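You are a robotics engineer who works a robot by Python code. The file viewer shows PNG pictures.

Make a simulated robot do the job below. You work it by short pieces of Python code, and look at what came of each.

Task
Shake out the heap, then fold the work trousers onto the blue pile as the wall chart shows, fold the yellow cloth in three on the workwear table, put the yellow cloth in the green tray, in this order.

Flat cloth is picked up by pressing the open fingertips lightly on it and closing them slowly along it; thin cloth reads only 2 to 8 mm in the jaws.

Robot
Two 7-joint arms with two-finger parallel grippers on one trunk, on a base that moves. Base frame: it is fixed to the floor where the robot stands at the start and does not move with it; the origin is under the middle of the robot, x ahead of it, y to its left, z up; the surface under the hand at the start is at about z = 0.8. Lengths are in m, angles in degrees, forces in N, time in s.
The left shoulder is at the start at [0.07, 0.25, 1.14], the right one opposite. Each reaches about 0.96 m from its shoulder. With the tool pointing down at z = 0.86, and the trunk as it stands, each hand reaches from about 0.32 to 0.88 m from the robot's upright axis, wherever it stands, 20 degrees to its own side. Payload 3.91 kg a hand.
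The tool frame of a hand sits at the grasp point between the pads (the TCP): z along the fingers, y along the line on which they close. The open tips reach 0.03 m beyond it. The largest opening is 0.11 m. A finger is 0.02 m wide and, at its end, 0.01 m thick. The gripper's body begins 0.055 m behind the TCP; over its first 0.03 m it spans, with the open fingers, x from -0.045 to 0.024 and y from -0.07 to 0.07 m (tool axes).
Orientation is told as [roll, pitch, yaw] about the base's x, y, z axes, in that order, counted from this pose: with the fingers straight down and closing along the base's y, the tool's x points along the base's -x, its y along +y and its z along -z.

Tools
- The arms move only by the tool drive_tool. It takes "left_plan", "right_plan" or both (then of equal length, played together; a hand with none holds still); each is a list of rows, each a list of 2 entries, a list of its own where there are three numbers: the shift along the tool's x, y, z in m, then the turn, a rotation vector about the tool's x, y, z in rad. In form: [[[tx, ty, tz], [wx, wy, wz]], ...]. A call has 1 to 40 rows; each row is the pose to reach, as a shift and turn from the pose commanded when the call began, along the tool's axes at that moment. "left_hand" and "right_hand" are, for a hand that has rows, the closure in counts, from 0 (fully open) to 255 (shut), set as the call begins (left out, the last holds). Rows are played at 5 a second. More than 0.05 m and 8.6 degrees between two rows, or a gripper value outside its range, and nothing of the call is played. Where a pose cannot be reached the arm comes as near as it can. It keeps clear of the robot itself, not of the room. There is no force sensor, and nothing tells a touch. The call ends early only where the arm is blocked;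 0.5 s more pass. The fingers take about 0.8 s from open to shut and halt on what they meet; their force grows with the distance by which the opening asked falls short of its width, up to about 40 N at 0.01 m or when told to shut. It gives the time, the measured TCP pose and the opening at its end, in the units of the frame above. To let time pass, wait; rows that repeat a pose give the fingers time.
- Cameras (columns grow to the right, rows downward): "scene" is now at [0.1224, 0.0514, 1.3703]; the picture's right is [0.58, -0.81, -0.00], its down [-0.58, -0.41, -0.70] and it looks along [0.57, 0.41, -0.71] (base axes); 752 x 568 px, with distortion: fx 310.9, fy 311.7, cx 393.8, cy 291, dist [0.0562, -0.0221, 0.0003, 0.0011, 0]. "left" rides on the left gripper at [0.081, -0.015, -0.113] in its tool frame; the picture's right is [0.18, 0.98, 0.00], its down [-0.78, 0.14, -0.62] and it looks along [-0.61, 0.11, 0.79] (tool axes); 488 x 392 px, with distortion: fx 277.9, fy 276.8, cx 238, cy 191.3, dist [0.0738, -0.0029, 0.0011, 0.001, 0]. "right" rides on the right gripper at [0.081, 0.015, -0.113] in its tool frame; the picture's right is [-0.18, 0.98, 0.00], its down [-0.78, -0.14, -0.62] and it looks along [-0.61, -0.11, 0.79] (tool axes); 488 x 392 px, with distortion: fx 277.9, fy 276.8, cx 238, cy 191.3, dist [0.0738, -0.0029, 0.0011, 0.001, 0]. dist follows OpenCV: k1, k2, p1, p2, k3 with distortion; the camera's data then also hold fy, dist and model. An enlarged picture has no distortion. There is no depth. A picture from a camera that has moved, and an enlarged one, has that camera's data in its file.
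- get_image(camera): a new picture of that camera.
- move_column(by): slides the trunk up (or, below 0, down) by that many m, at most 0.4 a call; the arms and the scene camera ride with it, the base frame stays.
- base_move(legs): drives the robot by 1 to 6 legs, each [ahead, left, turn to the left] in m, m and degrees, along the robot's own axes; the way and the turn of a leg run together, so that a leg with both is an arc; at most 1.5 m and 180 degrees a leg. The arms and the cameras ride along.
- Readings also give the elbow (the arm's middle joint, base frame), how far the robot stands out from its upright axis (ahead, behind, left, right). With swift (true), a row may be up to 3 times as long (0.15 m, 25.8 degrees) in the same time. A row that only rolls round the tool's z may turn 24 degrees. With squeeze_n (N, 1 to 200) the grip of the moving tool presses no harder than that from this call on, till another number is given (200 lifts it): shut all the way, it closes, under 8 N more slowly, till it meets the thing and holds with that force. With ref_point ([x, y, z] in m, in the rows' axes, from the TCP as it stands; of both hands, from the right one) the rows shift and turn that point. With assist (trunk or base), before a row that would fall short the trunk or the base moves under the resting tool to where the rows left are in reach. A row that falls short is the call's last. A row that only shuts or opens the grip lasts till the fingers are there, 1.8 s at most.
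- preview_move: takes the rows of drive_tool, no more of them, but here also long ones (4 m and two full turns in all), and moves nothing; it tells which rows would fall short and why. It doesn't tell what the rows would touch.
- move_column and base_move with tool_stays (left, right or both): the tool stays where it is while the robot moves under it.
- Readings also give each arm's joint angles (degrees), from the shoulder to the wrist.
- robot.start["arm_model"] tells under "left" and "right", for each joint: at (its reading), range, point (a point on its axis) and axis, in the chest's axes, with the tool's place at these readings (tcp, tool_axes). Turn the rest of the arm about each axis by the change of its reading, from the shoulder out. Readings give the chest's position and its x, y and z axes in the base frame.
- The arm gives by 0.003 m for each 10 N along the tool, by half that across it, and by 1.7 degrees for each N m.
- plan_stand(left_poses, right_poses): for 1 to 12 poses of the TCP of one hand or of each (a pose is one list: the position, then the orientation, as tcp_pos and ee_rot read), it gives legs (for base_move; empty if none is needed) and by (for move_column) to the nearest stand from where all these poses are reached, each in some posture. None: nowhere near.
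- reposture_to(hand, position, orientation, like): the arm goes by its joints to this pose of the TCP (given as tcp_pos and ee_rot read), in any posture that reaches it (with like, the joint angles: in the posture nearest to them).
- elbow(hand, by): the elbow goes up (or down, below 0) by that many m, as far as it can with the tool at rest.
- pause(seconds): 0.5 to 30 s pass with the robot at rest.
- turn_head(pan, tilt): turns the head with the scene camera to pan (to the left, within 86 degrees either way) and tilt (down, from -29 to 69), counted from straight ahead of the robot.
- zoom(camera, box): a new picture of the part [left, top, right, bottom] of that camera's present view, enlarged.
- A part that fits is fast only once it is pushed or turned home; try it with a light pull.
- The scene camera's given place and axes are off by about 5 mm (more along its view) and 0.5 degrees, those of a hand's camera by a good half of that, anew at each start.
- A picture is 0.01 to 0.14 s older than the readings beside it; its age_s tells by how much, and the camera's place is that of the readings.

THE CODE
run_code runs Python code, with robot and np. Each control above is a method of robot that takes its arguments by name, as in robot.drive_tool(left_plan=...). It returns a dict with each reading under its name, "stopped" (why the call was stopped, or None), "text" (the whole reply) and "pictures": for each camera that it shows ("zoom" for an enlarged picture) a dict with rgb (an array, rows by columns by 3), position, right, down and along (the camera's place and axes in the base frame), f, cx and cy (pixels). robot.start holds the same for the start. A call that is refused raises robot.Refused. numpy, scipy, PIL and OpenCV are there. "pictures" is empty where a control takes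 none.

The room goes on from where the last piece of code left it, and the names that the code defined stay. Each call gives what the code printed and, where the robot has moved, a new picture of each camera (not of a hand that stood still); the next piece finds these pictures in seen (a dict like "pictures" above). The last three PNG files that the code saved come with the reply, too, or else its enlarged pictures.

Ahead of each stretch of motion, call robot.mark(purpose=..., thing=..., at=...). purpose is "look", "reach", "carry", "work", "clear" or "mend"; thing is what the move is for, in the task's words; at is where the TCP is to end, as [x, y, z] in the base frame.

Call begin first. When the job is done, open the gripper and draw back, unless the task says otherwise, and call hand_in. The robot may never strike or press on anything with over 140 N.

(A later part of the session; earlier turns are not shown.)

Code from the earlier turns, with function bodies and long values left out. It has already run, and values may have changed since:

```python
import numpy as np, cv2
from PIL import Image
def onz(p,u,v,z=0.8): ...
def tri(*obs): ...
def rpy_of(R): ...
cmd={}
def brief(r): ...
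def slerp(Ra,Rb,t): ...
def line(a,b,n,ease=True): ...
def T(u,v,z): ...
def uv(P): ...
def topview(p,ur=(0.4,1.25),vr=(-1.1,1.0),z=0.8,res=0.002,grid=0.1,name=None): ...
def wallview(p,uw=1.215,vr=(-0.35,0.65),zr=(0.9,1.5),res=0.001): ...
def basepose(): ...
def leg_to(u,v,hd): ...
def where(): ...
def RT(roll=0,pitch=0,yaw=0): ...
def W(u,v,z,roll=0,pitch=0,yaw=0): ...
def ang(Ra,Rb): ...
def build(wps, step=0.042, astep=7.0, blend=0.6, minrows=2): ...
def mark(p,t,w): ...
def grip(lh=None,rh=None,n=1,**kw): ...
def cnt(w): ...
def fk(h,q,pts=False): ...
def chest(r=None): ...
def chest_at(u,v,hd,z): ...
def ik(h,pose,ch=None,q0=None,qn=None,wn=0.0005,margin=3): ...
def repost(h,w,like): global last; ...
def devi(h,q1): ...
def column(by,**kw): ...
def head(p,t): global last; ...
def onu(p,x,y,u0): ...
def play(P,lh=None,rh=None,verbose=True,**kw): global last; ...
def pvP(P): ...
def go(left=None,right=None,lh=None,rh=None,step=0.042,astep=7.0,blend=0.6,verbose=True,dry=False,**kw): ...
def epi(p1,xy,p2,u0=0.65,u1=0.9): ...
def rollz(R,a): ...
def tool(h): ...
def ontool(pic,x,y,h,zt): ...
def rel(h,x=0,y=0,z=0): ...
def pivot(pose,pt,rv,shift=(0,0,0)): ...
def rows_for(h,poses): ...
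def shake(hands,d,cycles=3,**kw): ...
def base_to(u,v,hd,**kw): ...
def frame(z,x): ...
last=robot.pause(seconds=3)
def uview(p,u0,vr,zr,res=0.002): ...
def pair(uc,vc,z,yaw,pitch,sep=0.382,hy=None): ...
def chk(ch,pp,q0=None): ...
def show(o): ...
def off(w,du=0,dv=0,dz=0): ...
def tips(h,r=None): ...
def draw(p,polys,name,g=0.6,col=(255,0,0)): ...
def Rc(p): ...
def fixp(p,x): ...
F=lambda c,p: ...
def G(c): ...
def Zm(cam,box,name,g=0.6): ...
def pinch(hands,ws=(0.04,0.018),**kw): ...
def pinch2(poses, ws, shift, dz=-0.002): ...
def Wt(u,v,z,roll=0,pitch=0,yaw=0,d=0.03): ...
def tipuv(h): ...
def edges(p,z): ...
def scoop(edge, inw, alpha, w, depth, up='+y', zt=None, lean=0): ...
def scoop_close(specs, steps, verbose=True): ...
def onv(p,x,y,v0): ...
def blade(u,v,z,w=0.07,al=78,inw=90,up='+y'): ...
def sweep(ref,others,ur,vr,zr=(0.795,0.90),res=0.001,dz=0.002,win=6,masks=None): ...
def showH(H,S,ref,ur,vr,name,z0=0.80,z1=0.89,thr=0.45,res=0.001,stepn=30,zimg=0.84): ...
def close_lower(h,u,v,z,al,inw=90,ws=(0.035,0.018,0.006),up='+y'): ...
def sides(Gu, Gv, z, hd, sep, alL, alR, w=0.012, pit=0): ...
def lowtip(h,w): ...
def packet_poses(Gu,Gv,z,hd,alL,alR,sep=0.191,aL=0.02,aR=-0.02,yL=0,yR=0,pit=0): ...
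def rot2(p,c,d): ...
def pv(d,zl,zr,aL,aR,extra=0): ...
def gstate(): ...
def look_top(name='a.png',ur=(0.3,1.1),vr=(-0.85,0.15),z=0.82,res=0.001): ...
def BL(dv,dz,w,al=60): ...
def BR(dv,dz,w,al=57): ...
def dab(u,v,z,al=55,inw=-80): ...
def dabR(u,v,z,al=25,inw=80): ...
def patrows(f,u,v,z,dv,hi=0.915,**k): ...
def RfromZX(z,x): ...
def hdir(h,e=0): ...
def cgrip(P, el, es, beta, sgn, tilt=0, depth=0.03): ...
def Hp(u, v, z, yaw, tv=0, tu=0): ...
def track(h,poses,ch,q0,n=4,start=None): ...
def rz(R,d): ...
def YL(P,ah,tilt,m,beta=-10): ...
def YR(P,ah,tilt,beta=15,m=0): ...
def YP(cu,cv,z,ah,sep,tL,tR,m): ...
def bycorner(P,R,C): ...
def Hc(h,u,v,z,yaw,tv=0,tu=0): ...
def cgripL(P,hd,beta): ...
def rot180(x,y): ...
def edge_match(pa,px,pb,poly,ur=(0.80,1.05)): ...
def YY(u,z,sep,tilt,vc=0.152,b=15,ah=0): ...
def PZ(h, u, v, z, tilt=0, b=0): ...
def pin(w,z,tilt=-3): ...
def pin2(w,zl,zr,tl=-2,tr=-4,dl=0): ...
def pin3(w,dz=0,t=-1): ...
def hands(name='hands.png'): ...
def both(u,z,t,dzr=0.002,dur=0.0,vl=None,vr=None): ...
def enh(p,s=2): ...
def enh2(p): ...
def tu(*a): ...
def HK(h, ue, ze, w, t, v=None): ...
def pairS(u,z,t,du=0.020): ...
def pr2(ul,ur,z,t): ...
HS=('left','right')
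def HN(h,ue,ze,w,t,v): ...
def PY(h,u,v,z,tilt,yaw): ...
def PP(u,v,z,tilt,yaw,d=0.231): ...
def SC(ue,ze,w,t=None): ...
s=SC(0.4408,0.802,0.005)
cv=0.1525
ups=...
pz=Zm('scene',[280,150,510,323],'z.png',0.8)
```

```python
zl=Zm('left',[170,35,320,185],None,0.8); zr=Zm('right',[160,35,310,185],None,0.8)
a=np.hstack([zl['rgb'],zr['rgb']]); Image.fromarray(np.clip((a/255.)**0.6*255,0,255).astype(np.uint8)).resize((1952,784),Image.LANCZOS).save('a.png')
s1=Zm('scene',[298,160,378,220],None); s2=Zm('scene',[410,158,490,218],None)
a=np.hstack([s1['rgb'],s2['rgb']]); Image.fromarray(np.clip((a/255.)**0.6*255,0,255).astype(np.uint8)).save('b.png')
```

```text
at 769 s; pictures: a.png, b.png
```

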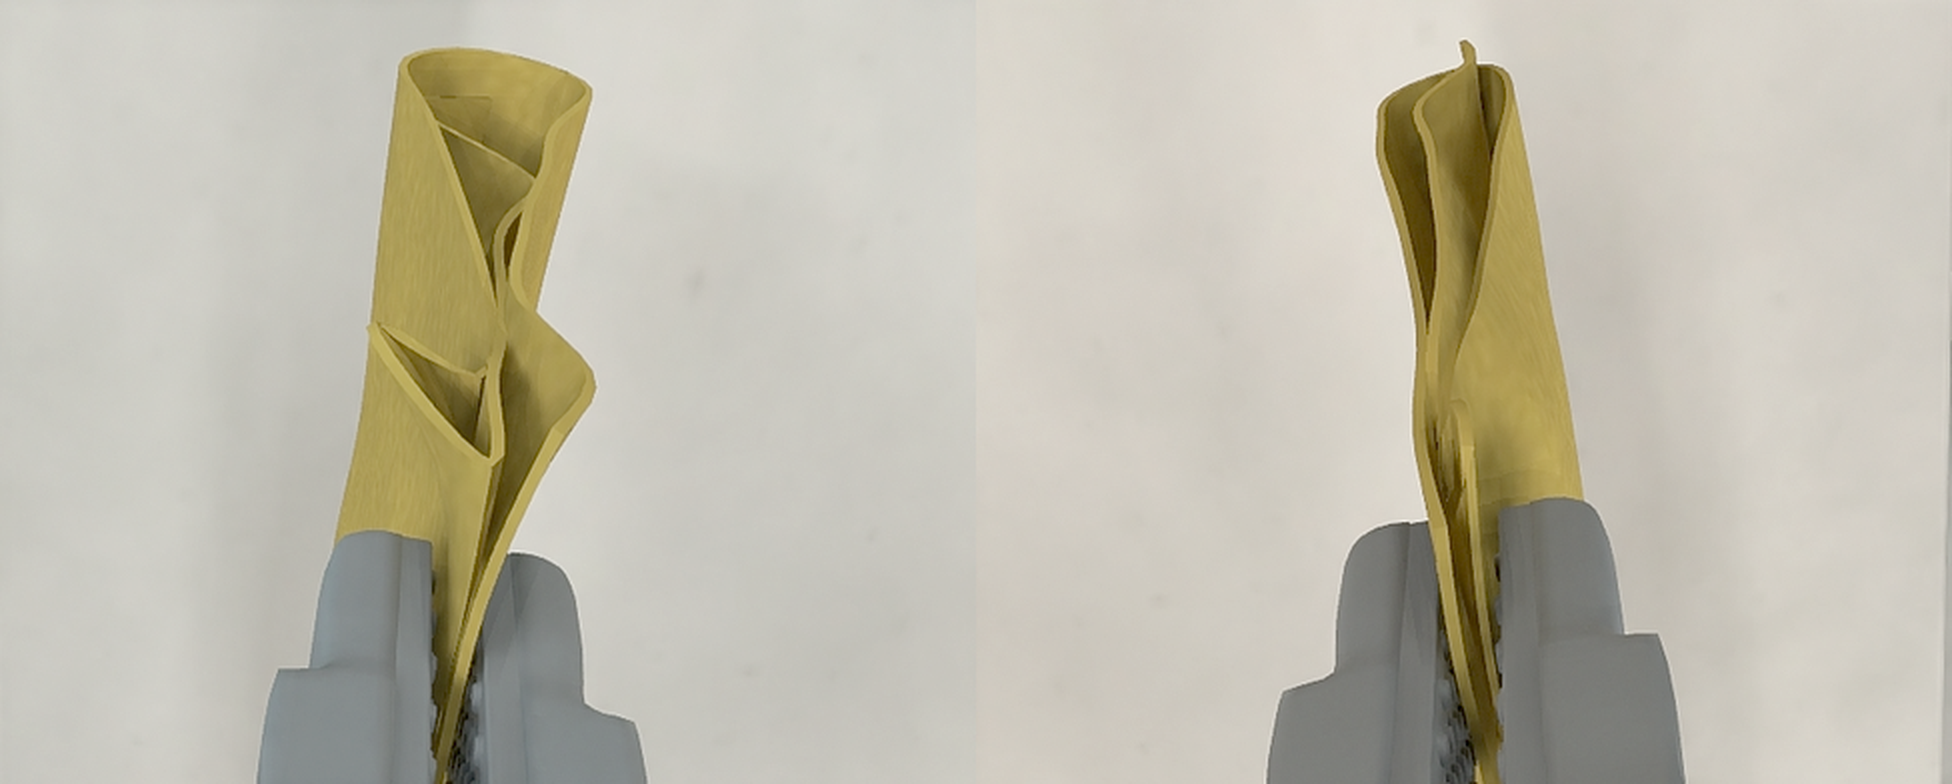

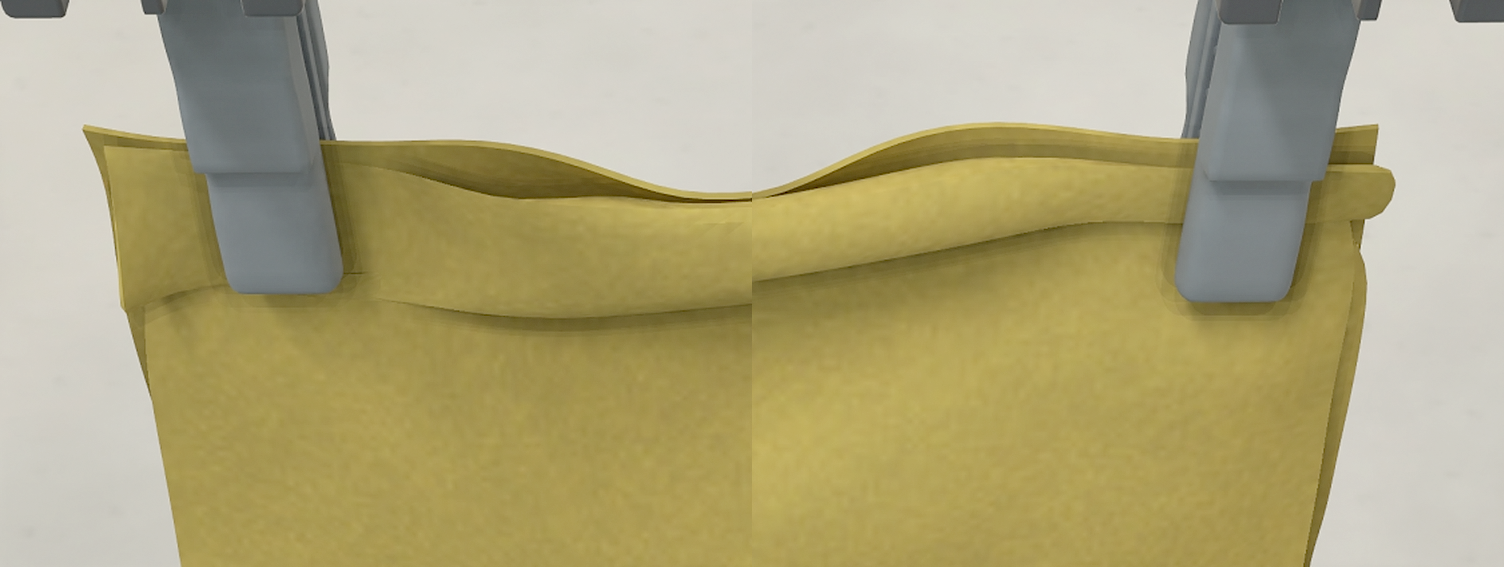

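```python
ps=G('scene'); print('foot',uv(onz(ps,226,397,0.0)).round(3))
print('bottom',[np.round(onu(pz,x,y,0.55),3) for x,y in((130,273),(370,278),(611,271))])
mark('carry','yellow cloth',T(0.67,0.63,1.045))
r=base_to(0.09,0.45,28); where()
ps=G('scene')
```

```text
foot [0.484 0.875 0.   ]
bottom [array([0.55 , 0.307, 0.901]), array([0.55 , 0.155, 0.895]), array([0.55 , 0.002, 0.9  ])]
base uv [0.0949 0.4457] hd 27.3 chest z 1.1535
  left uvz [0.5676 0.8227 1.0456] rpy(table) [  0.1  -0.1 -62.5] w 0.0033 q [90.5, 31.0, -78.2, 96.9, 91.6, -101.7, -24.0]
  right uvz [0.679  0.6182 1.0446] rpy(table) [  0.2   0.  118. ] w 0.0043 q [90.1, 30.7, -77.8, 96.1, 91.3, -102.2, -24.8]
at 772 s; pictures: scene, right, left
```

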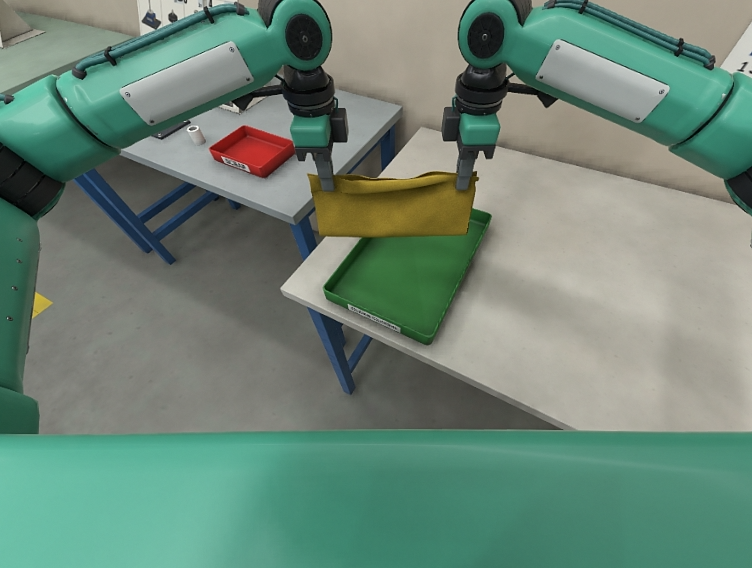

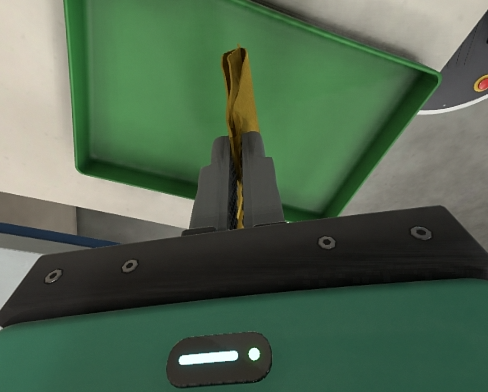

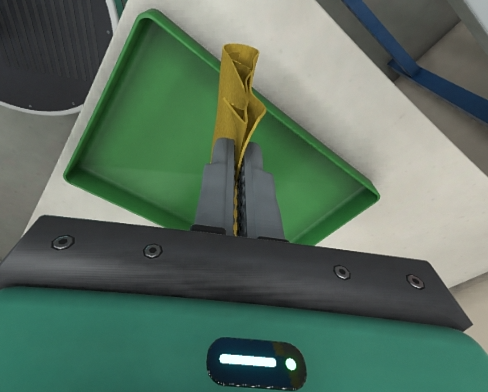

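```python
pl=G('left');pr=G('right');ps=G('scene')
for nm,a,b in (('near-right',(pl,64,177),(pr,442,76)),('far-left',(pl,381,197),(pr,76,173))):
    o=tri(a,b); print(nm,uv(o[0]).round(4),np.round(o[1],4))
ims=[topview(p,(0.42,0.92),(0.50,0.88),0.845,0.0007,True) for p in (pl,pr,ps)]
print([type(i) for i in ims])
```

```text
near-right [0.4684 0.5635 0.8368] [0.0003 0.0003]
far-left [0.8437 0.8116 0.8407] [0.0008 0.0008]
[<class 'numpy.ndarray'>, <class 'numpy.ndarray'>, <class 'numpy.ndarray'>]
at 773 s; pictures: none, as the robot has not moved
```

```python
ims=[topview(p,(0.42,0.92),(0.50,0.88),0.839,0.0007,0.05) for p in (pl,pr,ps)]
Image.fromarray(np.hstack(ims)).save('a.png')
```

```text
at 773 s; pictures: a.png
```

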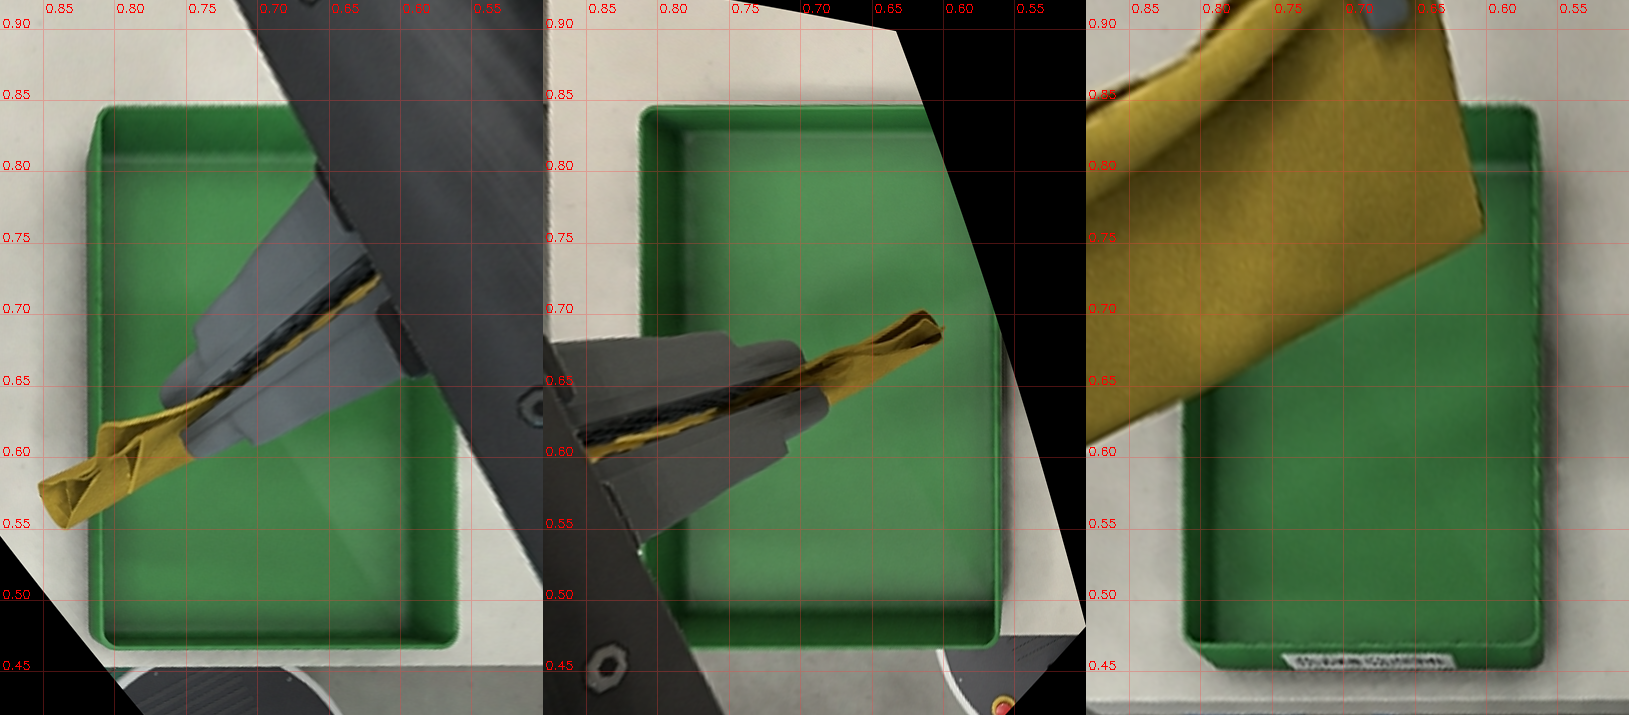

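```python
cu=0.6575; D=0.2335
mid=(uv(cmd['left'][0])+uv(cmd['right'][0]))/2; print(mid)
turn=[PP(mid[0]+(cu-mid[0])*f,mid[1]+(0.765-mid[1])*f,1.015-0.03*f*f,0,27.7+(90-27.7)*f,D) for f in np.linspace(0,1,7)[1:]]
lay=[PP(cu,0.765,0.935,0,90,D),PP(cu,0.738,0.912,8,90,D),PP(cu,0.703,0.882,17,90,D),PP(cu,0.674,0.85,26,90,D),PP(cu,0.657,0.827,31,90,D)]
for h in HS:
    for o in track(h,[s[h] for s in turn+lay],chest(),last[h+'_joint angles'],2,cmd[h]): print('  ',h,np.round(o[0]),o[1],o[2],o[3])
go(left=[s['left'] for s in turn+lay],right=[s['right'] for s in turn+lay],dry=True,step=0.03,astep=6)
```

```text
[0.6233 0.7205 1.0451]
   left [  90.   32.  -78.   98.   92. -102.  -13.] 0.0 0.0 [0.26 1.03 1.16]
   left [  90.   33.  -78.  101.   92. -101.   -1.] 0.0 0.0 [0.26 1.03 1.16]
   left [  90.   33.  -79.  103.   92. -101.   11.] 0.0 0.0 [0.26 1.03 1.16]
   left [  89.   32.  -79.  104.   92. -100.   24.] 0.0 0.0 [0.26 1.03 1.15]
   left [  89.   31.  -80.  104.   92. -100.   36.] 0.0 0.0 [0.27 1.03 1.15]
   left [ 88.  29. -80. 104.  91. -99.  48.] 0.0 0.0 [0.28 1.02 1.15]
   left [ 84.  30. -83. 105.  86. -95.  47.] 0.0 0.0 [0.28 1.02 1.12]
   left [ 85.  24. -88. 106.  81. -98.  54.] 0.0 0.0 [0.31 1.   1.12]
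   left [  84.   15.  -93.  104.   76. -102.   61.] 0.0 0.0 [0.35 0.95 1.12]
   left [  83.    7.  -99.  101.   71. -106.   66.] 0.0 0.0 [0.38 0.91 1.1 ]
   left [  82.    2. -102.   98.   69. -108.   69.] 0.0 0.0 [0.4  0.88 1.09]
   right [  90.   28.  -78.   89.   90. -102.  -39.] 0.0 0.0 [0.68 0.27 1.16]
   right [  91.   24.  -79.   82.   89. -101.  -53.] 0.0 0.0 [0.67 0.3  1.16]
   right [  91.   20.  -80.   75.   88. -100.  -67.] 0.0 0.0 [0.67 0.32 1.16]
   right [ 91.  16. -81.  67.  87. -99. -81.] 0.0 0.0 [0.66 0.35 1.16]
   right [ 91.  11. -82.  59.  86. -98. -94.] 0.0 0.0 [0.65 0.39 1.16]
   right [  91.    6.  -82.   50.   86.  -97. -108.] 0.0 0.0 [0.64 0.42 1.16]
   right [  88.    6.  -84.   50.   84.  -93. -108.] 0.0 0.0 [0.64 0.42 1.14]
   right [  84.   16.  -82.   64.   83.  -86. -105.] 0.0 0.0 [0.66 0.36 1.11]
   right [  78.   26.  -79.   76.   82.  -76. -104.] 0.0 0.0 [0.67 0.28 1.08]
   right [  72.   34.  -77.   83.   81.  -66. -106.] 0.0 0.0 [0.66 0.22 1.05]
   right [  67.   37.  -76.   86.   82.  -59. -109.] 0.0 0.0 [0.65 0.19 1.03]
every row is in reach
at 773 s; pictures: scene
```

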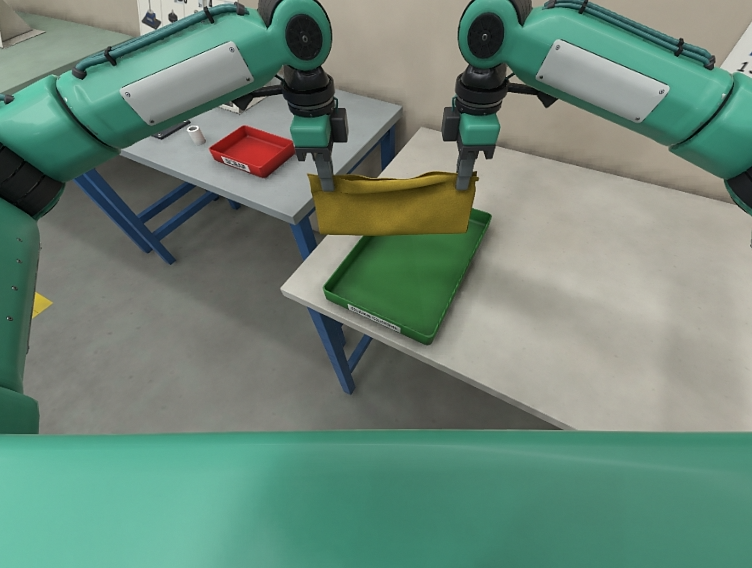

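```python
seq=turn+[PP(cu,0.765,0.948,0,90,D)]
mark('carry','yellow cloth',lay[-1]['right'])
go(left=[s['left'] for s in seq],right=[s['right'] for s in seq],step=0.022,astep=5)
pl,pr=hands()
```

```text
base uv [0.095  0.4456] hd 27.3 chest z 1.155
  left uvz [0.5428 0.7638 0.9785] rpy(table) [-0.2  0.2 -0.3] w 0.0034 q [85.6, 29.1, -82.2, 105.1, 87.6, -96.5, 47.7]
  right uvz [0.7761 0.7646 0.979 ] rpy(table) [ -0.2   0.2 179.7] w 0.0043 q [87.9, 7.0, -82.1, 52.3, 83.4, -94.3, -107.2]
  err {'left': [0.002, -0.0012, 0.0005], 'right': [0.0018, -0.0004, 0.001]} t 776.9
at 777 s; pictures: scene, right, left, hands.png
```

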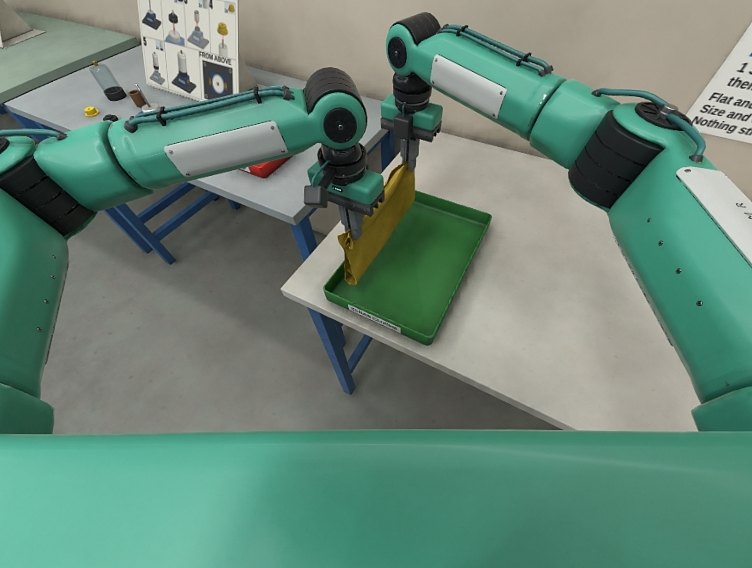

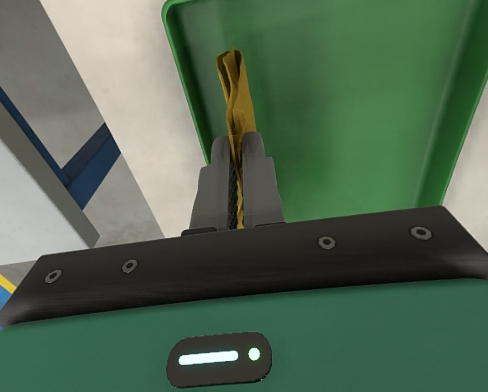

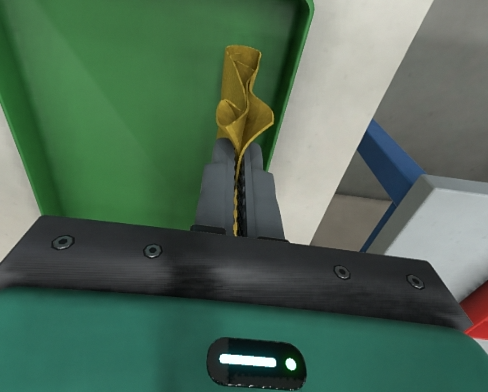

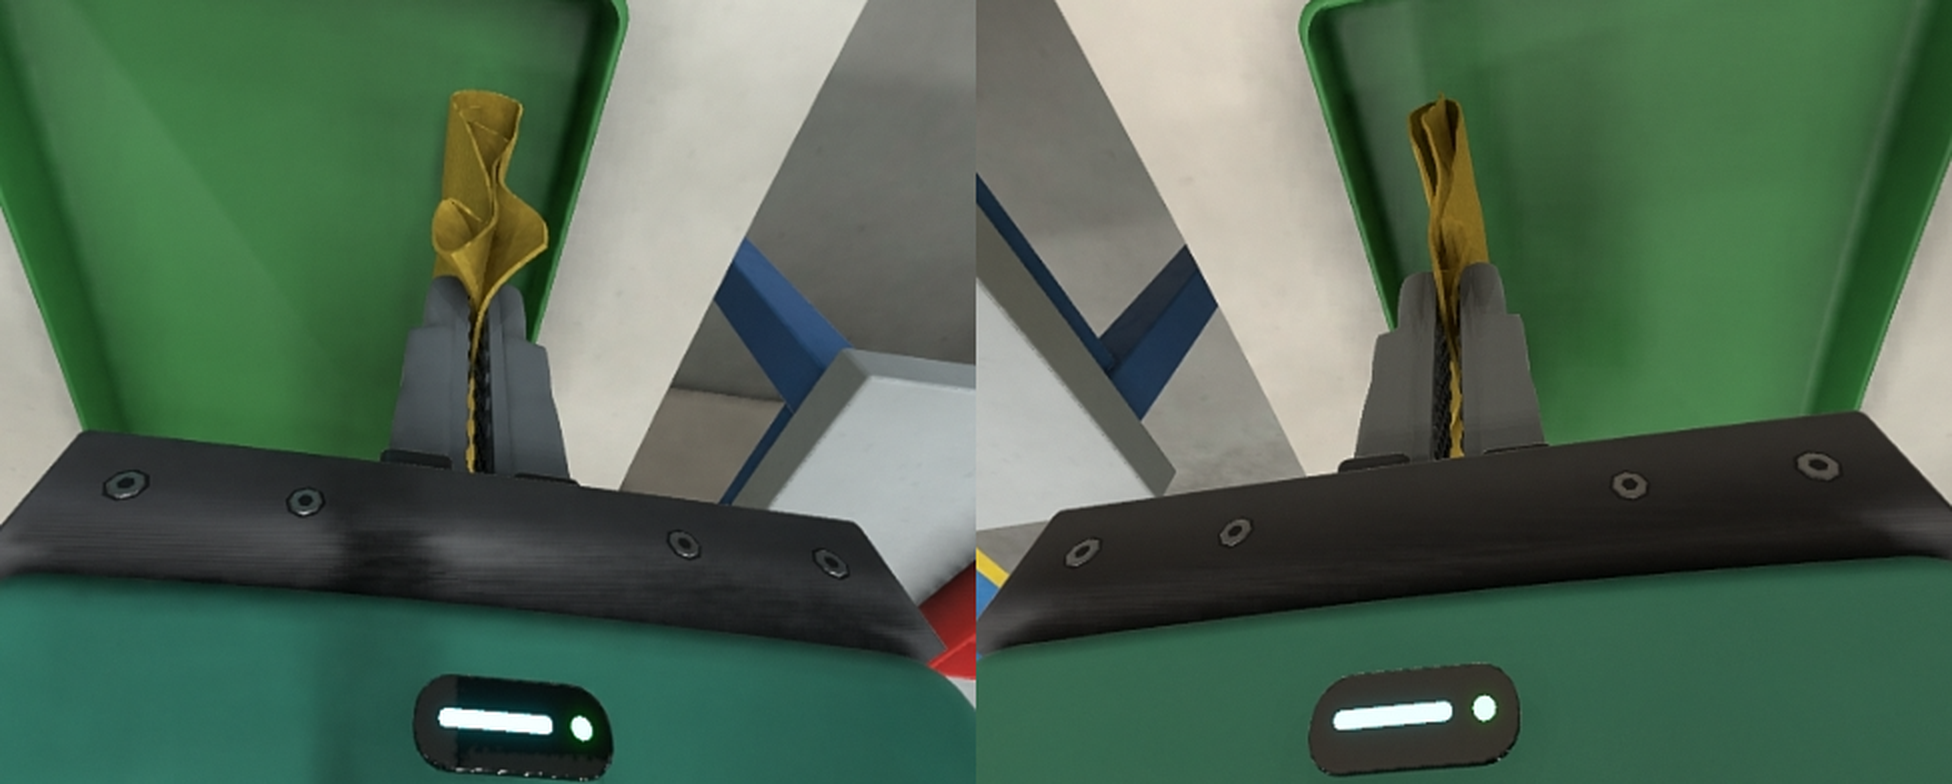

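```python
pz=Zm('scene',[300,150,480,300],'z.png',0.6)
zl=Zm('left',[170,35,320,185],None,0.8); zr=Zm('right',[160,35,310,185],None,0.8)
a=np.hstack([zl['rgb'],zr['rgb']]); Image.fromarray(np.clip((a/255.)**0.6*255,0,255).astype(np.uint8)).resize((1952,784),Image.LANCZOS).save('a.png')
```

```text
at 777 s; pictures: z.png, a.png
```

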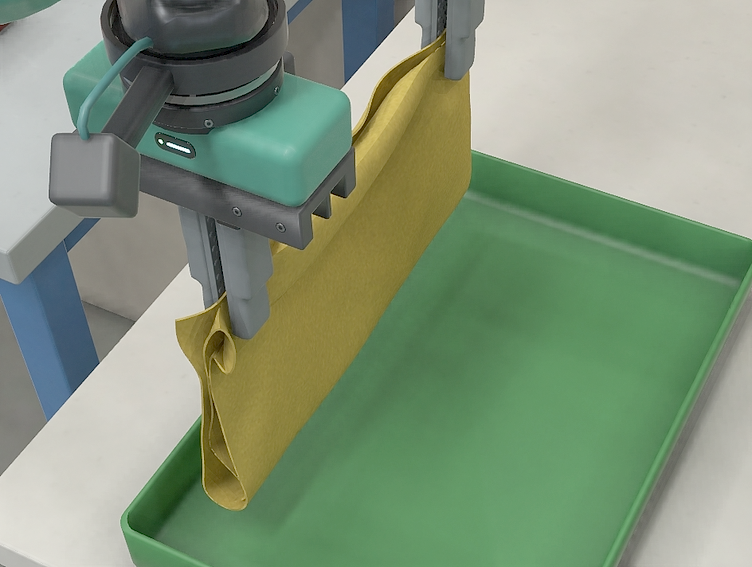

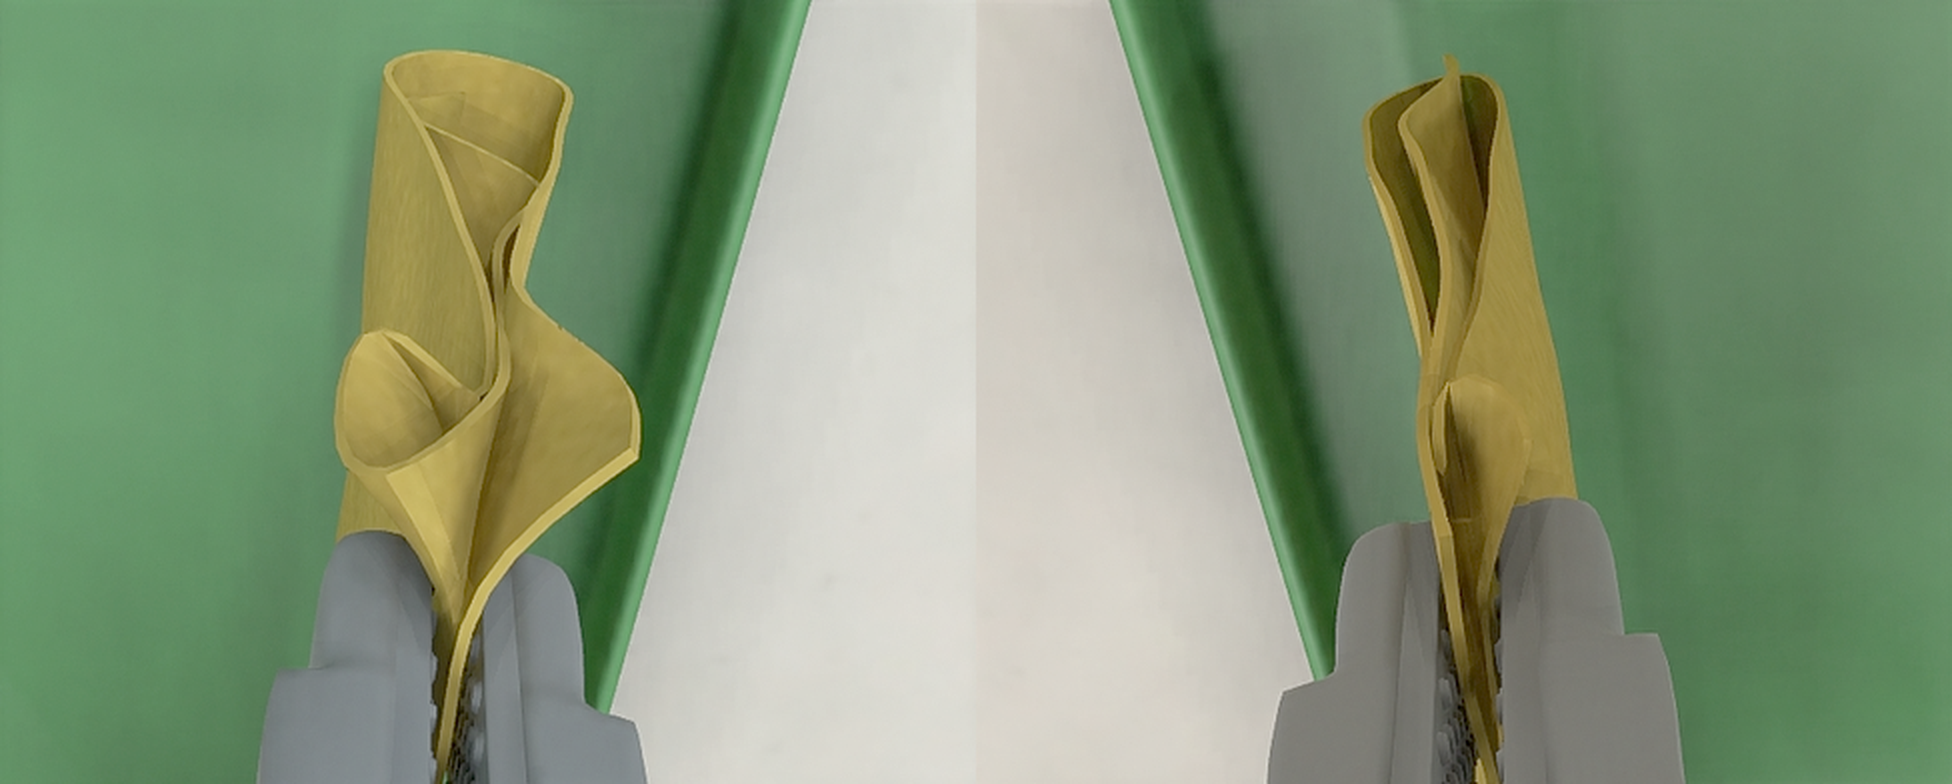

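```python
cu=0.6555
lay=[PP(cu,0.764,0.930,0,90,D),PP(cu,0.738,0.910,8,90,D),PP(cu,0.703,0.882,17,90,D),PP(cu,0.674,0.85,26,90,D),PP(cu,0.658,0.830,31,90,D)]
mark('carry','yellow cloth',lay[-1]['right'])
go(left=[s['left'] for s in lay],right=[s['right'] for s in lay],step=0.016,astep=4)
pl,pr=hands()
pz=Zm('scene',[310,180,530,346],'z.png',0.6)
```

```text
base uv [0.0949 0.4456] hd 27.3 chest z 1.153
  left uvz [0.5377 0.6423 0.8572] rpy(table) [30.9  0.  -0.2] w 0.0034 q [90.6, -0.1, -110.4, 98.8, 77.7, -99.1, 72.6]
  right uvz [0.7711 0.6418 0.8539] rpy(table) [ -30.8    0.  -179.9] w 0.0042 q [67.5, 38.0, -75.7, 87.1, 81.4, -59.4, -108.0]
  err {'left': [-0.0011, -0.0002, 0.0015], 'right': [-0.0011, -0.0007, -0.0018]} t 780.9
at 781 s; pictures: scene, right, left, hands.png, z.png
```

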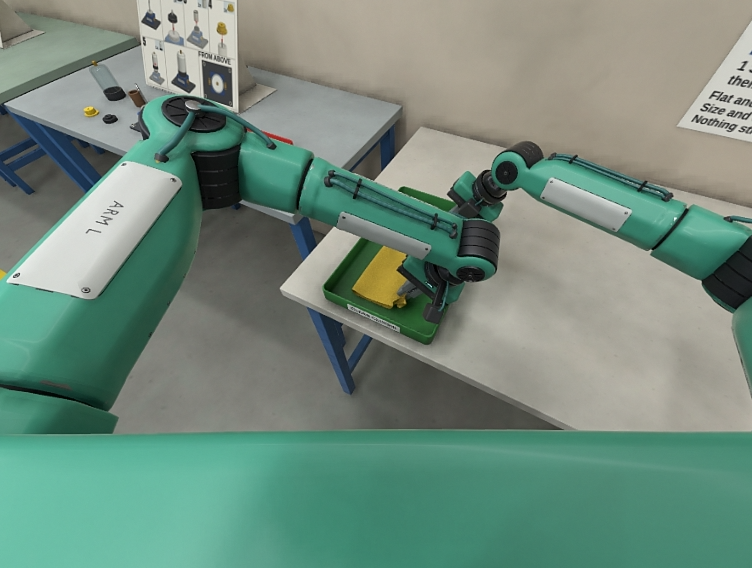

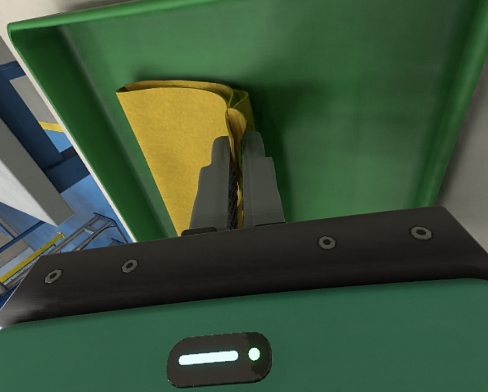

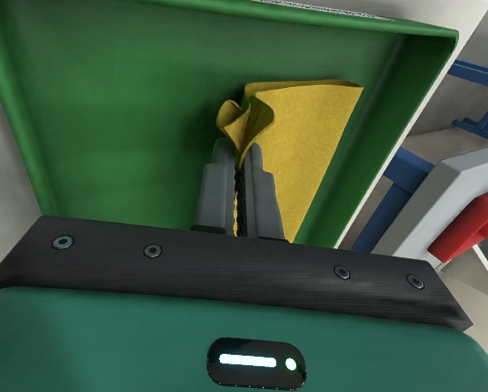

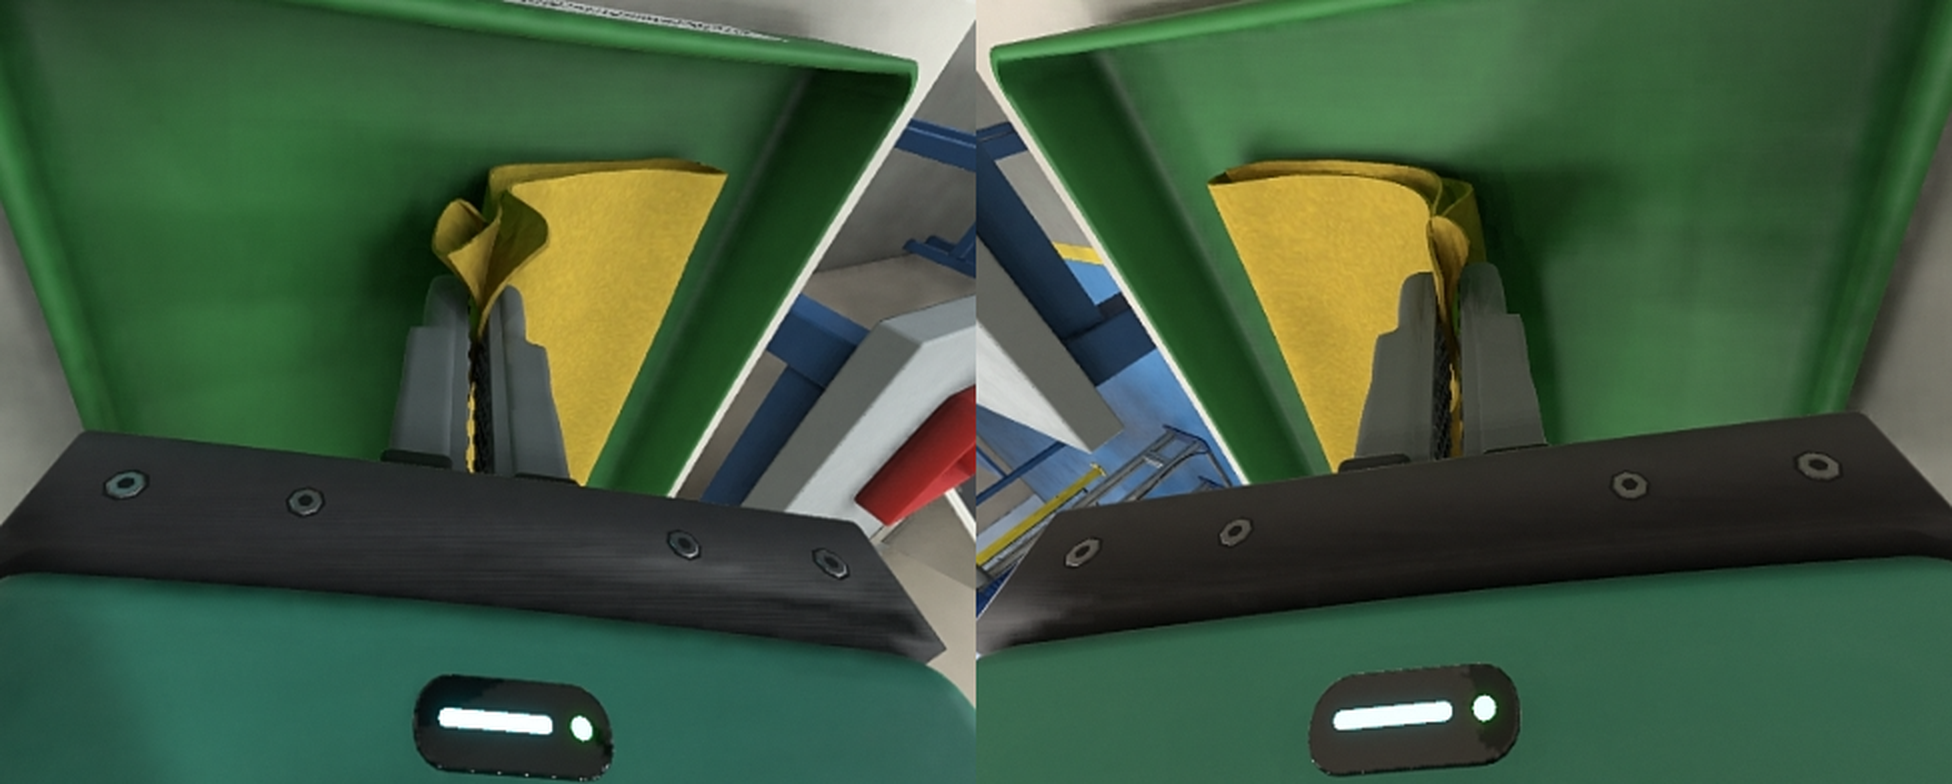

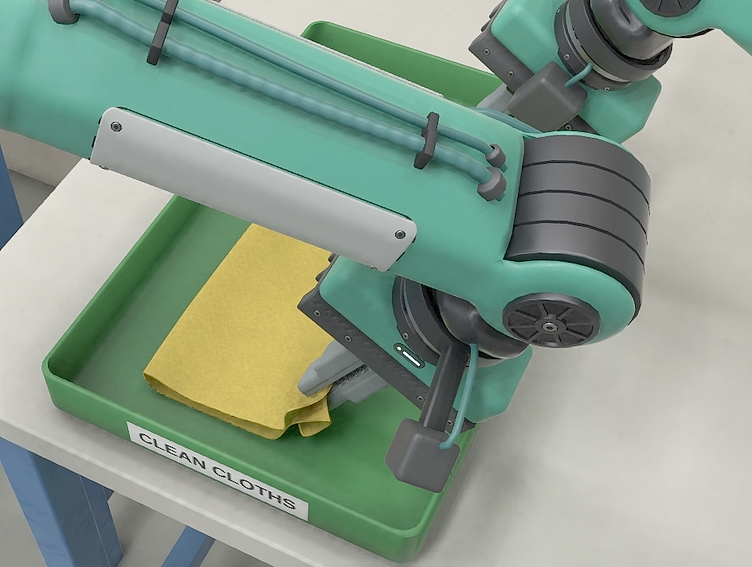

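```python
print('far L',uv(onz(pl,363,87,0.814)).round(4),'far R',uv(onz(pr,116,92,0.814)).round(4),uv(tri((pl,363,87),(pz,144,373))[0]).round(4))
print('bend L',uv(onz(pl,245,86,0.808)).round(4),'bend R',uv(onz(pr,248,93,0.808)).round(4))
o=tri((pl,403,38),(pz,82,388)); print('floor corner',uv(o[0]).round(4),o[1])
fin=[PP(cu,0.650,0.825,38,90,D),PP(cu,0.644,0.821,45,90,D),PP(cu,0.615,0.852,45,90,D),PP(cu,0.59,0.90,35,90,D)]
for h in HS:
    for o in track(h,[s[h] for s in fin],chest(),last[h+'_joint angles'],2,cmd[h]): print('  ',h,np.round(o[0]),o[1],o[2],o[3])
go(left=[s['left'] for s in fin],right=[s['right'] for s in fin],dry=True,step=0.02,astep=4)
```

```text
far L [0.5094 0.7731 0.814 ] far R [0.7981 0.7648 0.814 ] [0.5056 0.7601 0.8222]
bend L [0.5089 0.6714 0.808 ] bend R [0.7984 0.656  0.808 ]
floor corner [0.4783 0.7896 0.8167] [0.0020634933003361926, 0.00206349330033643]
   left [  90.   -5. -113.   96.   77. -103.   74.] 0.0 0.0 [0.42 0.83 1.15]
   left [  90.  -10. -116.   92.   77. -107.   76.] 0.0 0.0 [0.43 0.8  1.14]
   left [  91.  -12. -113.   92.   80. -110.   76.] 0.0 0.0 [0.44 0.78 1.16]
   left [  94.   -9. -104.   95.   84. -109.   75.] 0.0 0.0 [0.43 0.8  1.18]
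   right [  64.   41.  -73.   88.   84.  -52. -112.] 0.0 0.0 [0.64 0.17 1.02]
   right [  59.   43.  -71.   89.   87.  -46. -118.] 0.0 0.0 [0.63 0.15 1.  ]
   right [  60.   48.  -69.   94.   89.  -48. -117.] 0.0 0.0 [0.63 0.12 1.02]
   right [  69.   49.  -71.   96.   88.  -61. -110.] 0.0 0.0 [0.64 0.12 1.06]
every row is in reach
at 781 s; pictures: scene
```

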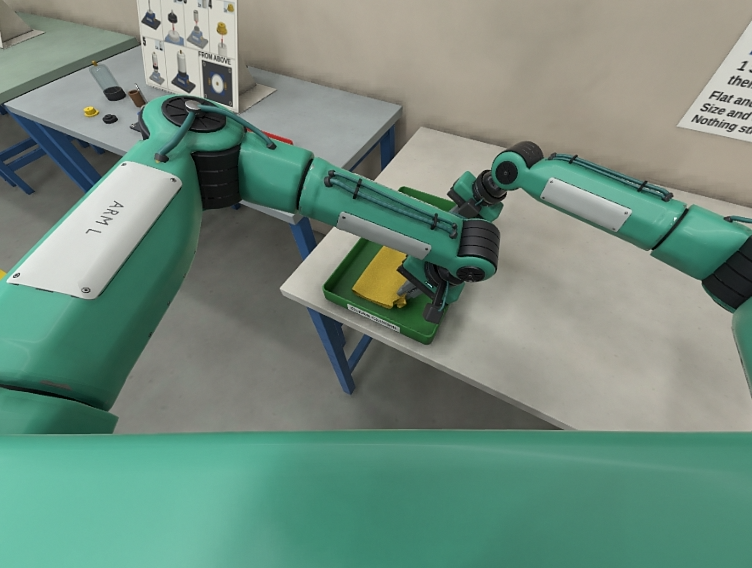

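```python
fin=[PP(cu,0.648,0.826,38,90,D),PP(cu,0.640,0.822,45,90,D)]
for s in fin: s['right']=off(s['right'],0,0,0.003)
mark('carry','yellow cloth',fin[-1]['right'])
go(left=[s['left'] for s in fin],right=[s['right'] for s in fin],step=0.012,astep=4)
pl,pr=hands()
```

```text
base uv [0.0949 0.4456] hd 27.3 chest z 1.1547
  left uvz [0.538  0.6192 0.8449] rpy(table) [45.3  0.2 -0.2] w 0.0034 q [92.4, -11.8, -118.9, 92.0, 80.5, -104.5, 76.7]
  right uvz [0.7717 0.6183 0.845 ] rpy(table) [ -44.9   -0.1 -180. ] w 0.0042 q [59.0, 44.1, -70.1, 90.6, 87.1, -45.9, -117.5]
  err {'left': [-0.0008, 0.0004, 0.0017], 'right': [-0.0006, -0.0005, -0.0012]} t 782.4
at 782 s; pictures: scene, right, left, hands.png
```

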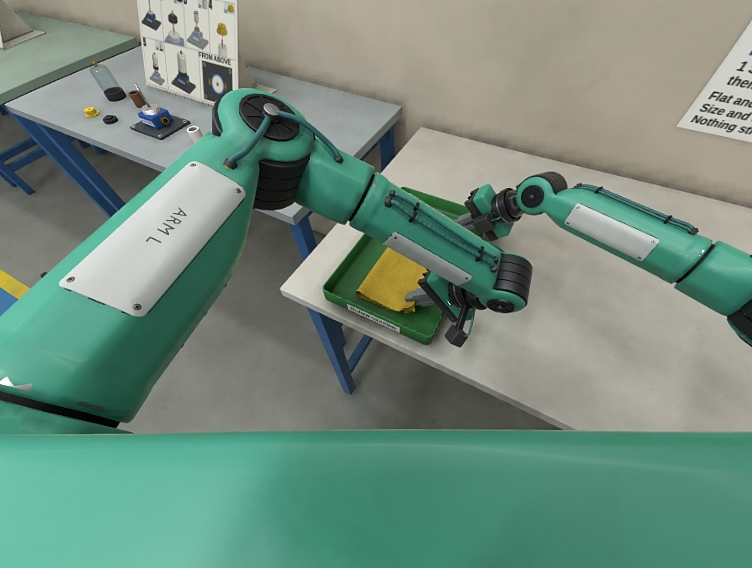

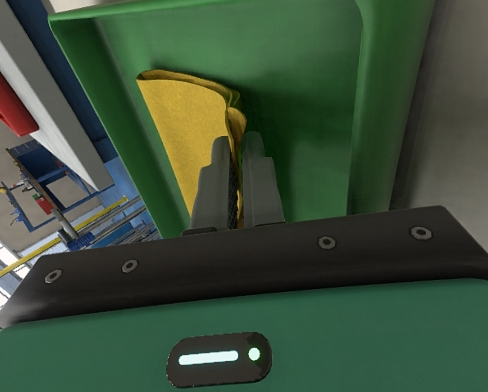

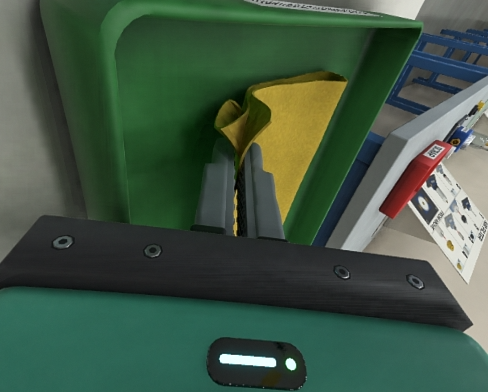

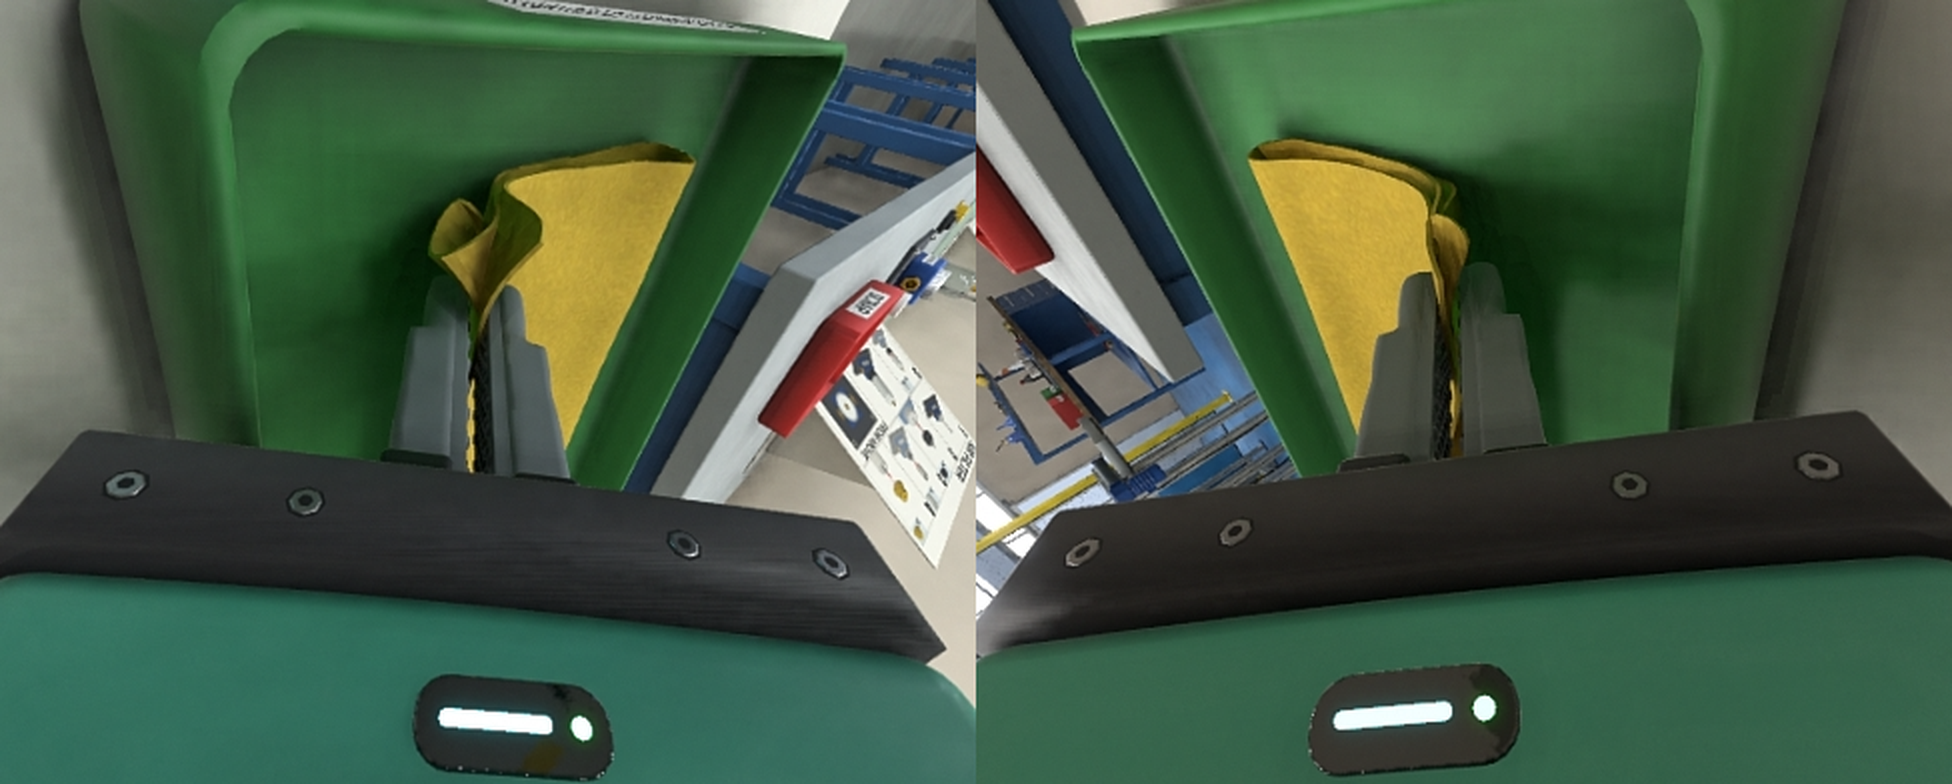

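```python
def TR(ve,ze,w,t):
    a=np.radians(t); s=PP(cu,ve+np.cos(a)*w/2,ze+np.sin(a)*w/2,t,90,D); s['right']=off(s['right'],0,0,0.003); return s
out=[TR(0.618,0.826,0.026,45),TR(0.602,0.841,0.026,44),TR(0.592,0.885,0.026,36)]
mark('clear','yellow cloth',out[-1]['right'])
for w in (0.015,0.026):
    s=TR(0.6385,0.8205,w,45); play({h:line(cmd[h],s[h],2,False) for h in HS},cnt(w),cnt(w),verbose=False)
go(left=[s['left'] for s in out],right=[s['right'] for s in out],step=0.009,astep=3,blend=0.4)
pl,pr=hands()
```

```text
base uv [0.0949 0.4456] hd 27.3 chest z 1.1547
  left uvz [0.5401 0.586  0.9163] rpy(table) [36.1  0.1 -0.3] w 0.0253 q [99.6, -10.1, -110.4, 95.6, 88.6, -102.3, 75.5]
  right uvz [0.7716 0.5835 0.9185] rpy(table) [-36.   -0.1 179.8] w 0.0255 q [67.8, 48.2, -70.5, 96.3, 87.3, -59.6, -109.9]
  err {'left': [0.0013, 0.0011, -0.0006], 'right': [-0.0007, -0.0014, -0.0014]} t 786.7
at 787 s; pictures: scene, right, left, hands.png
```

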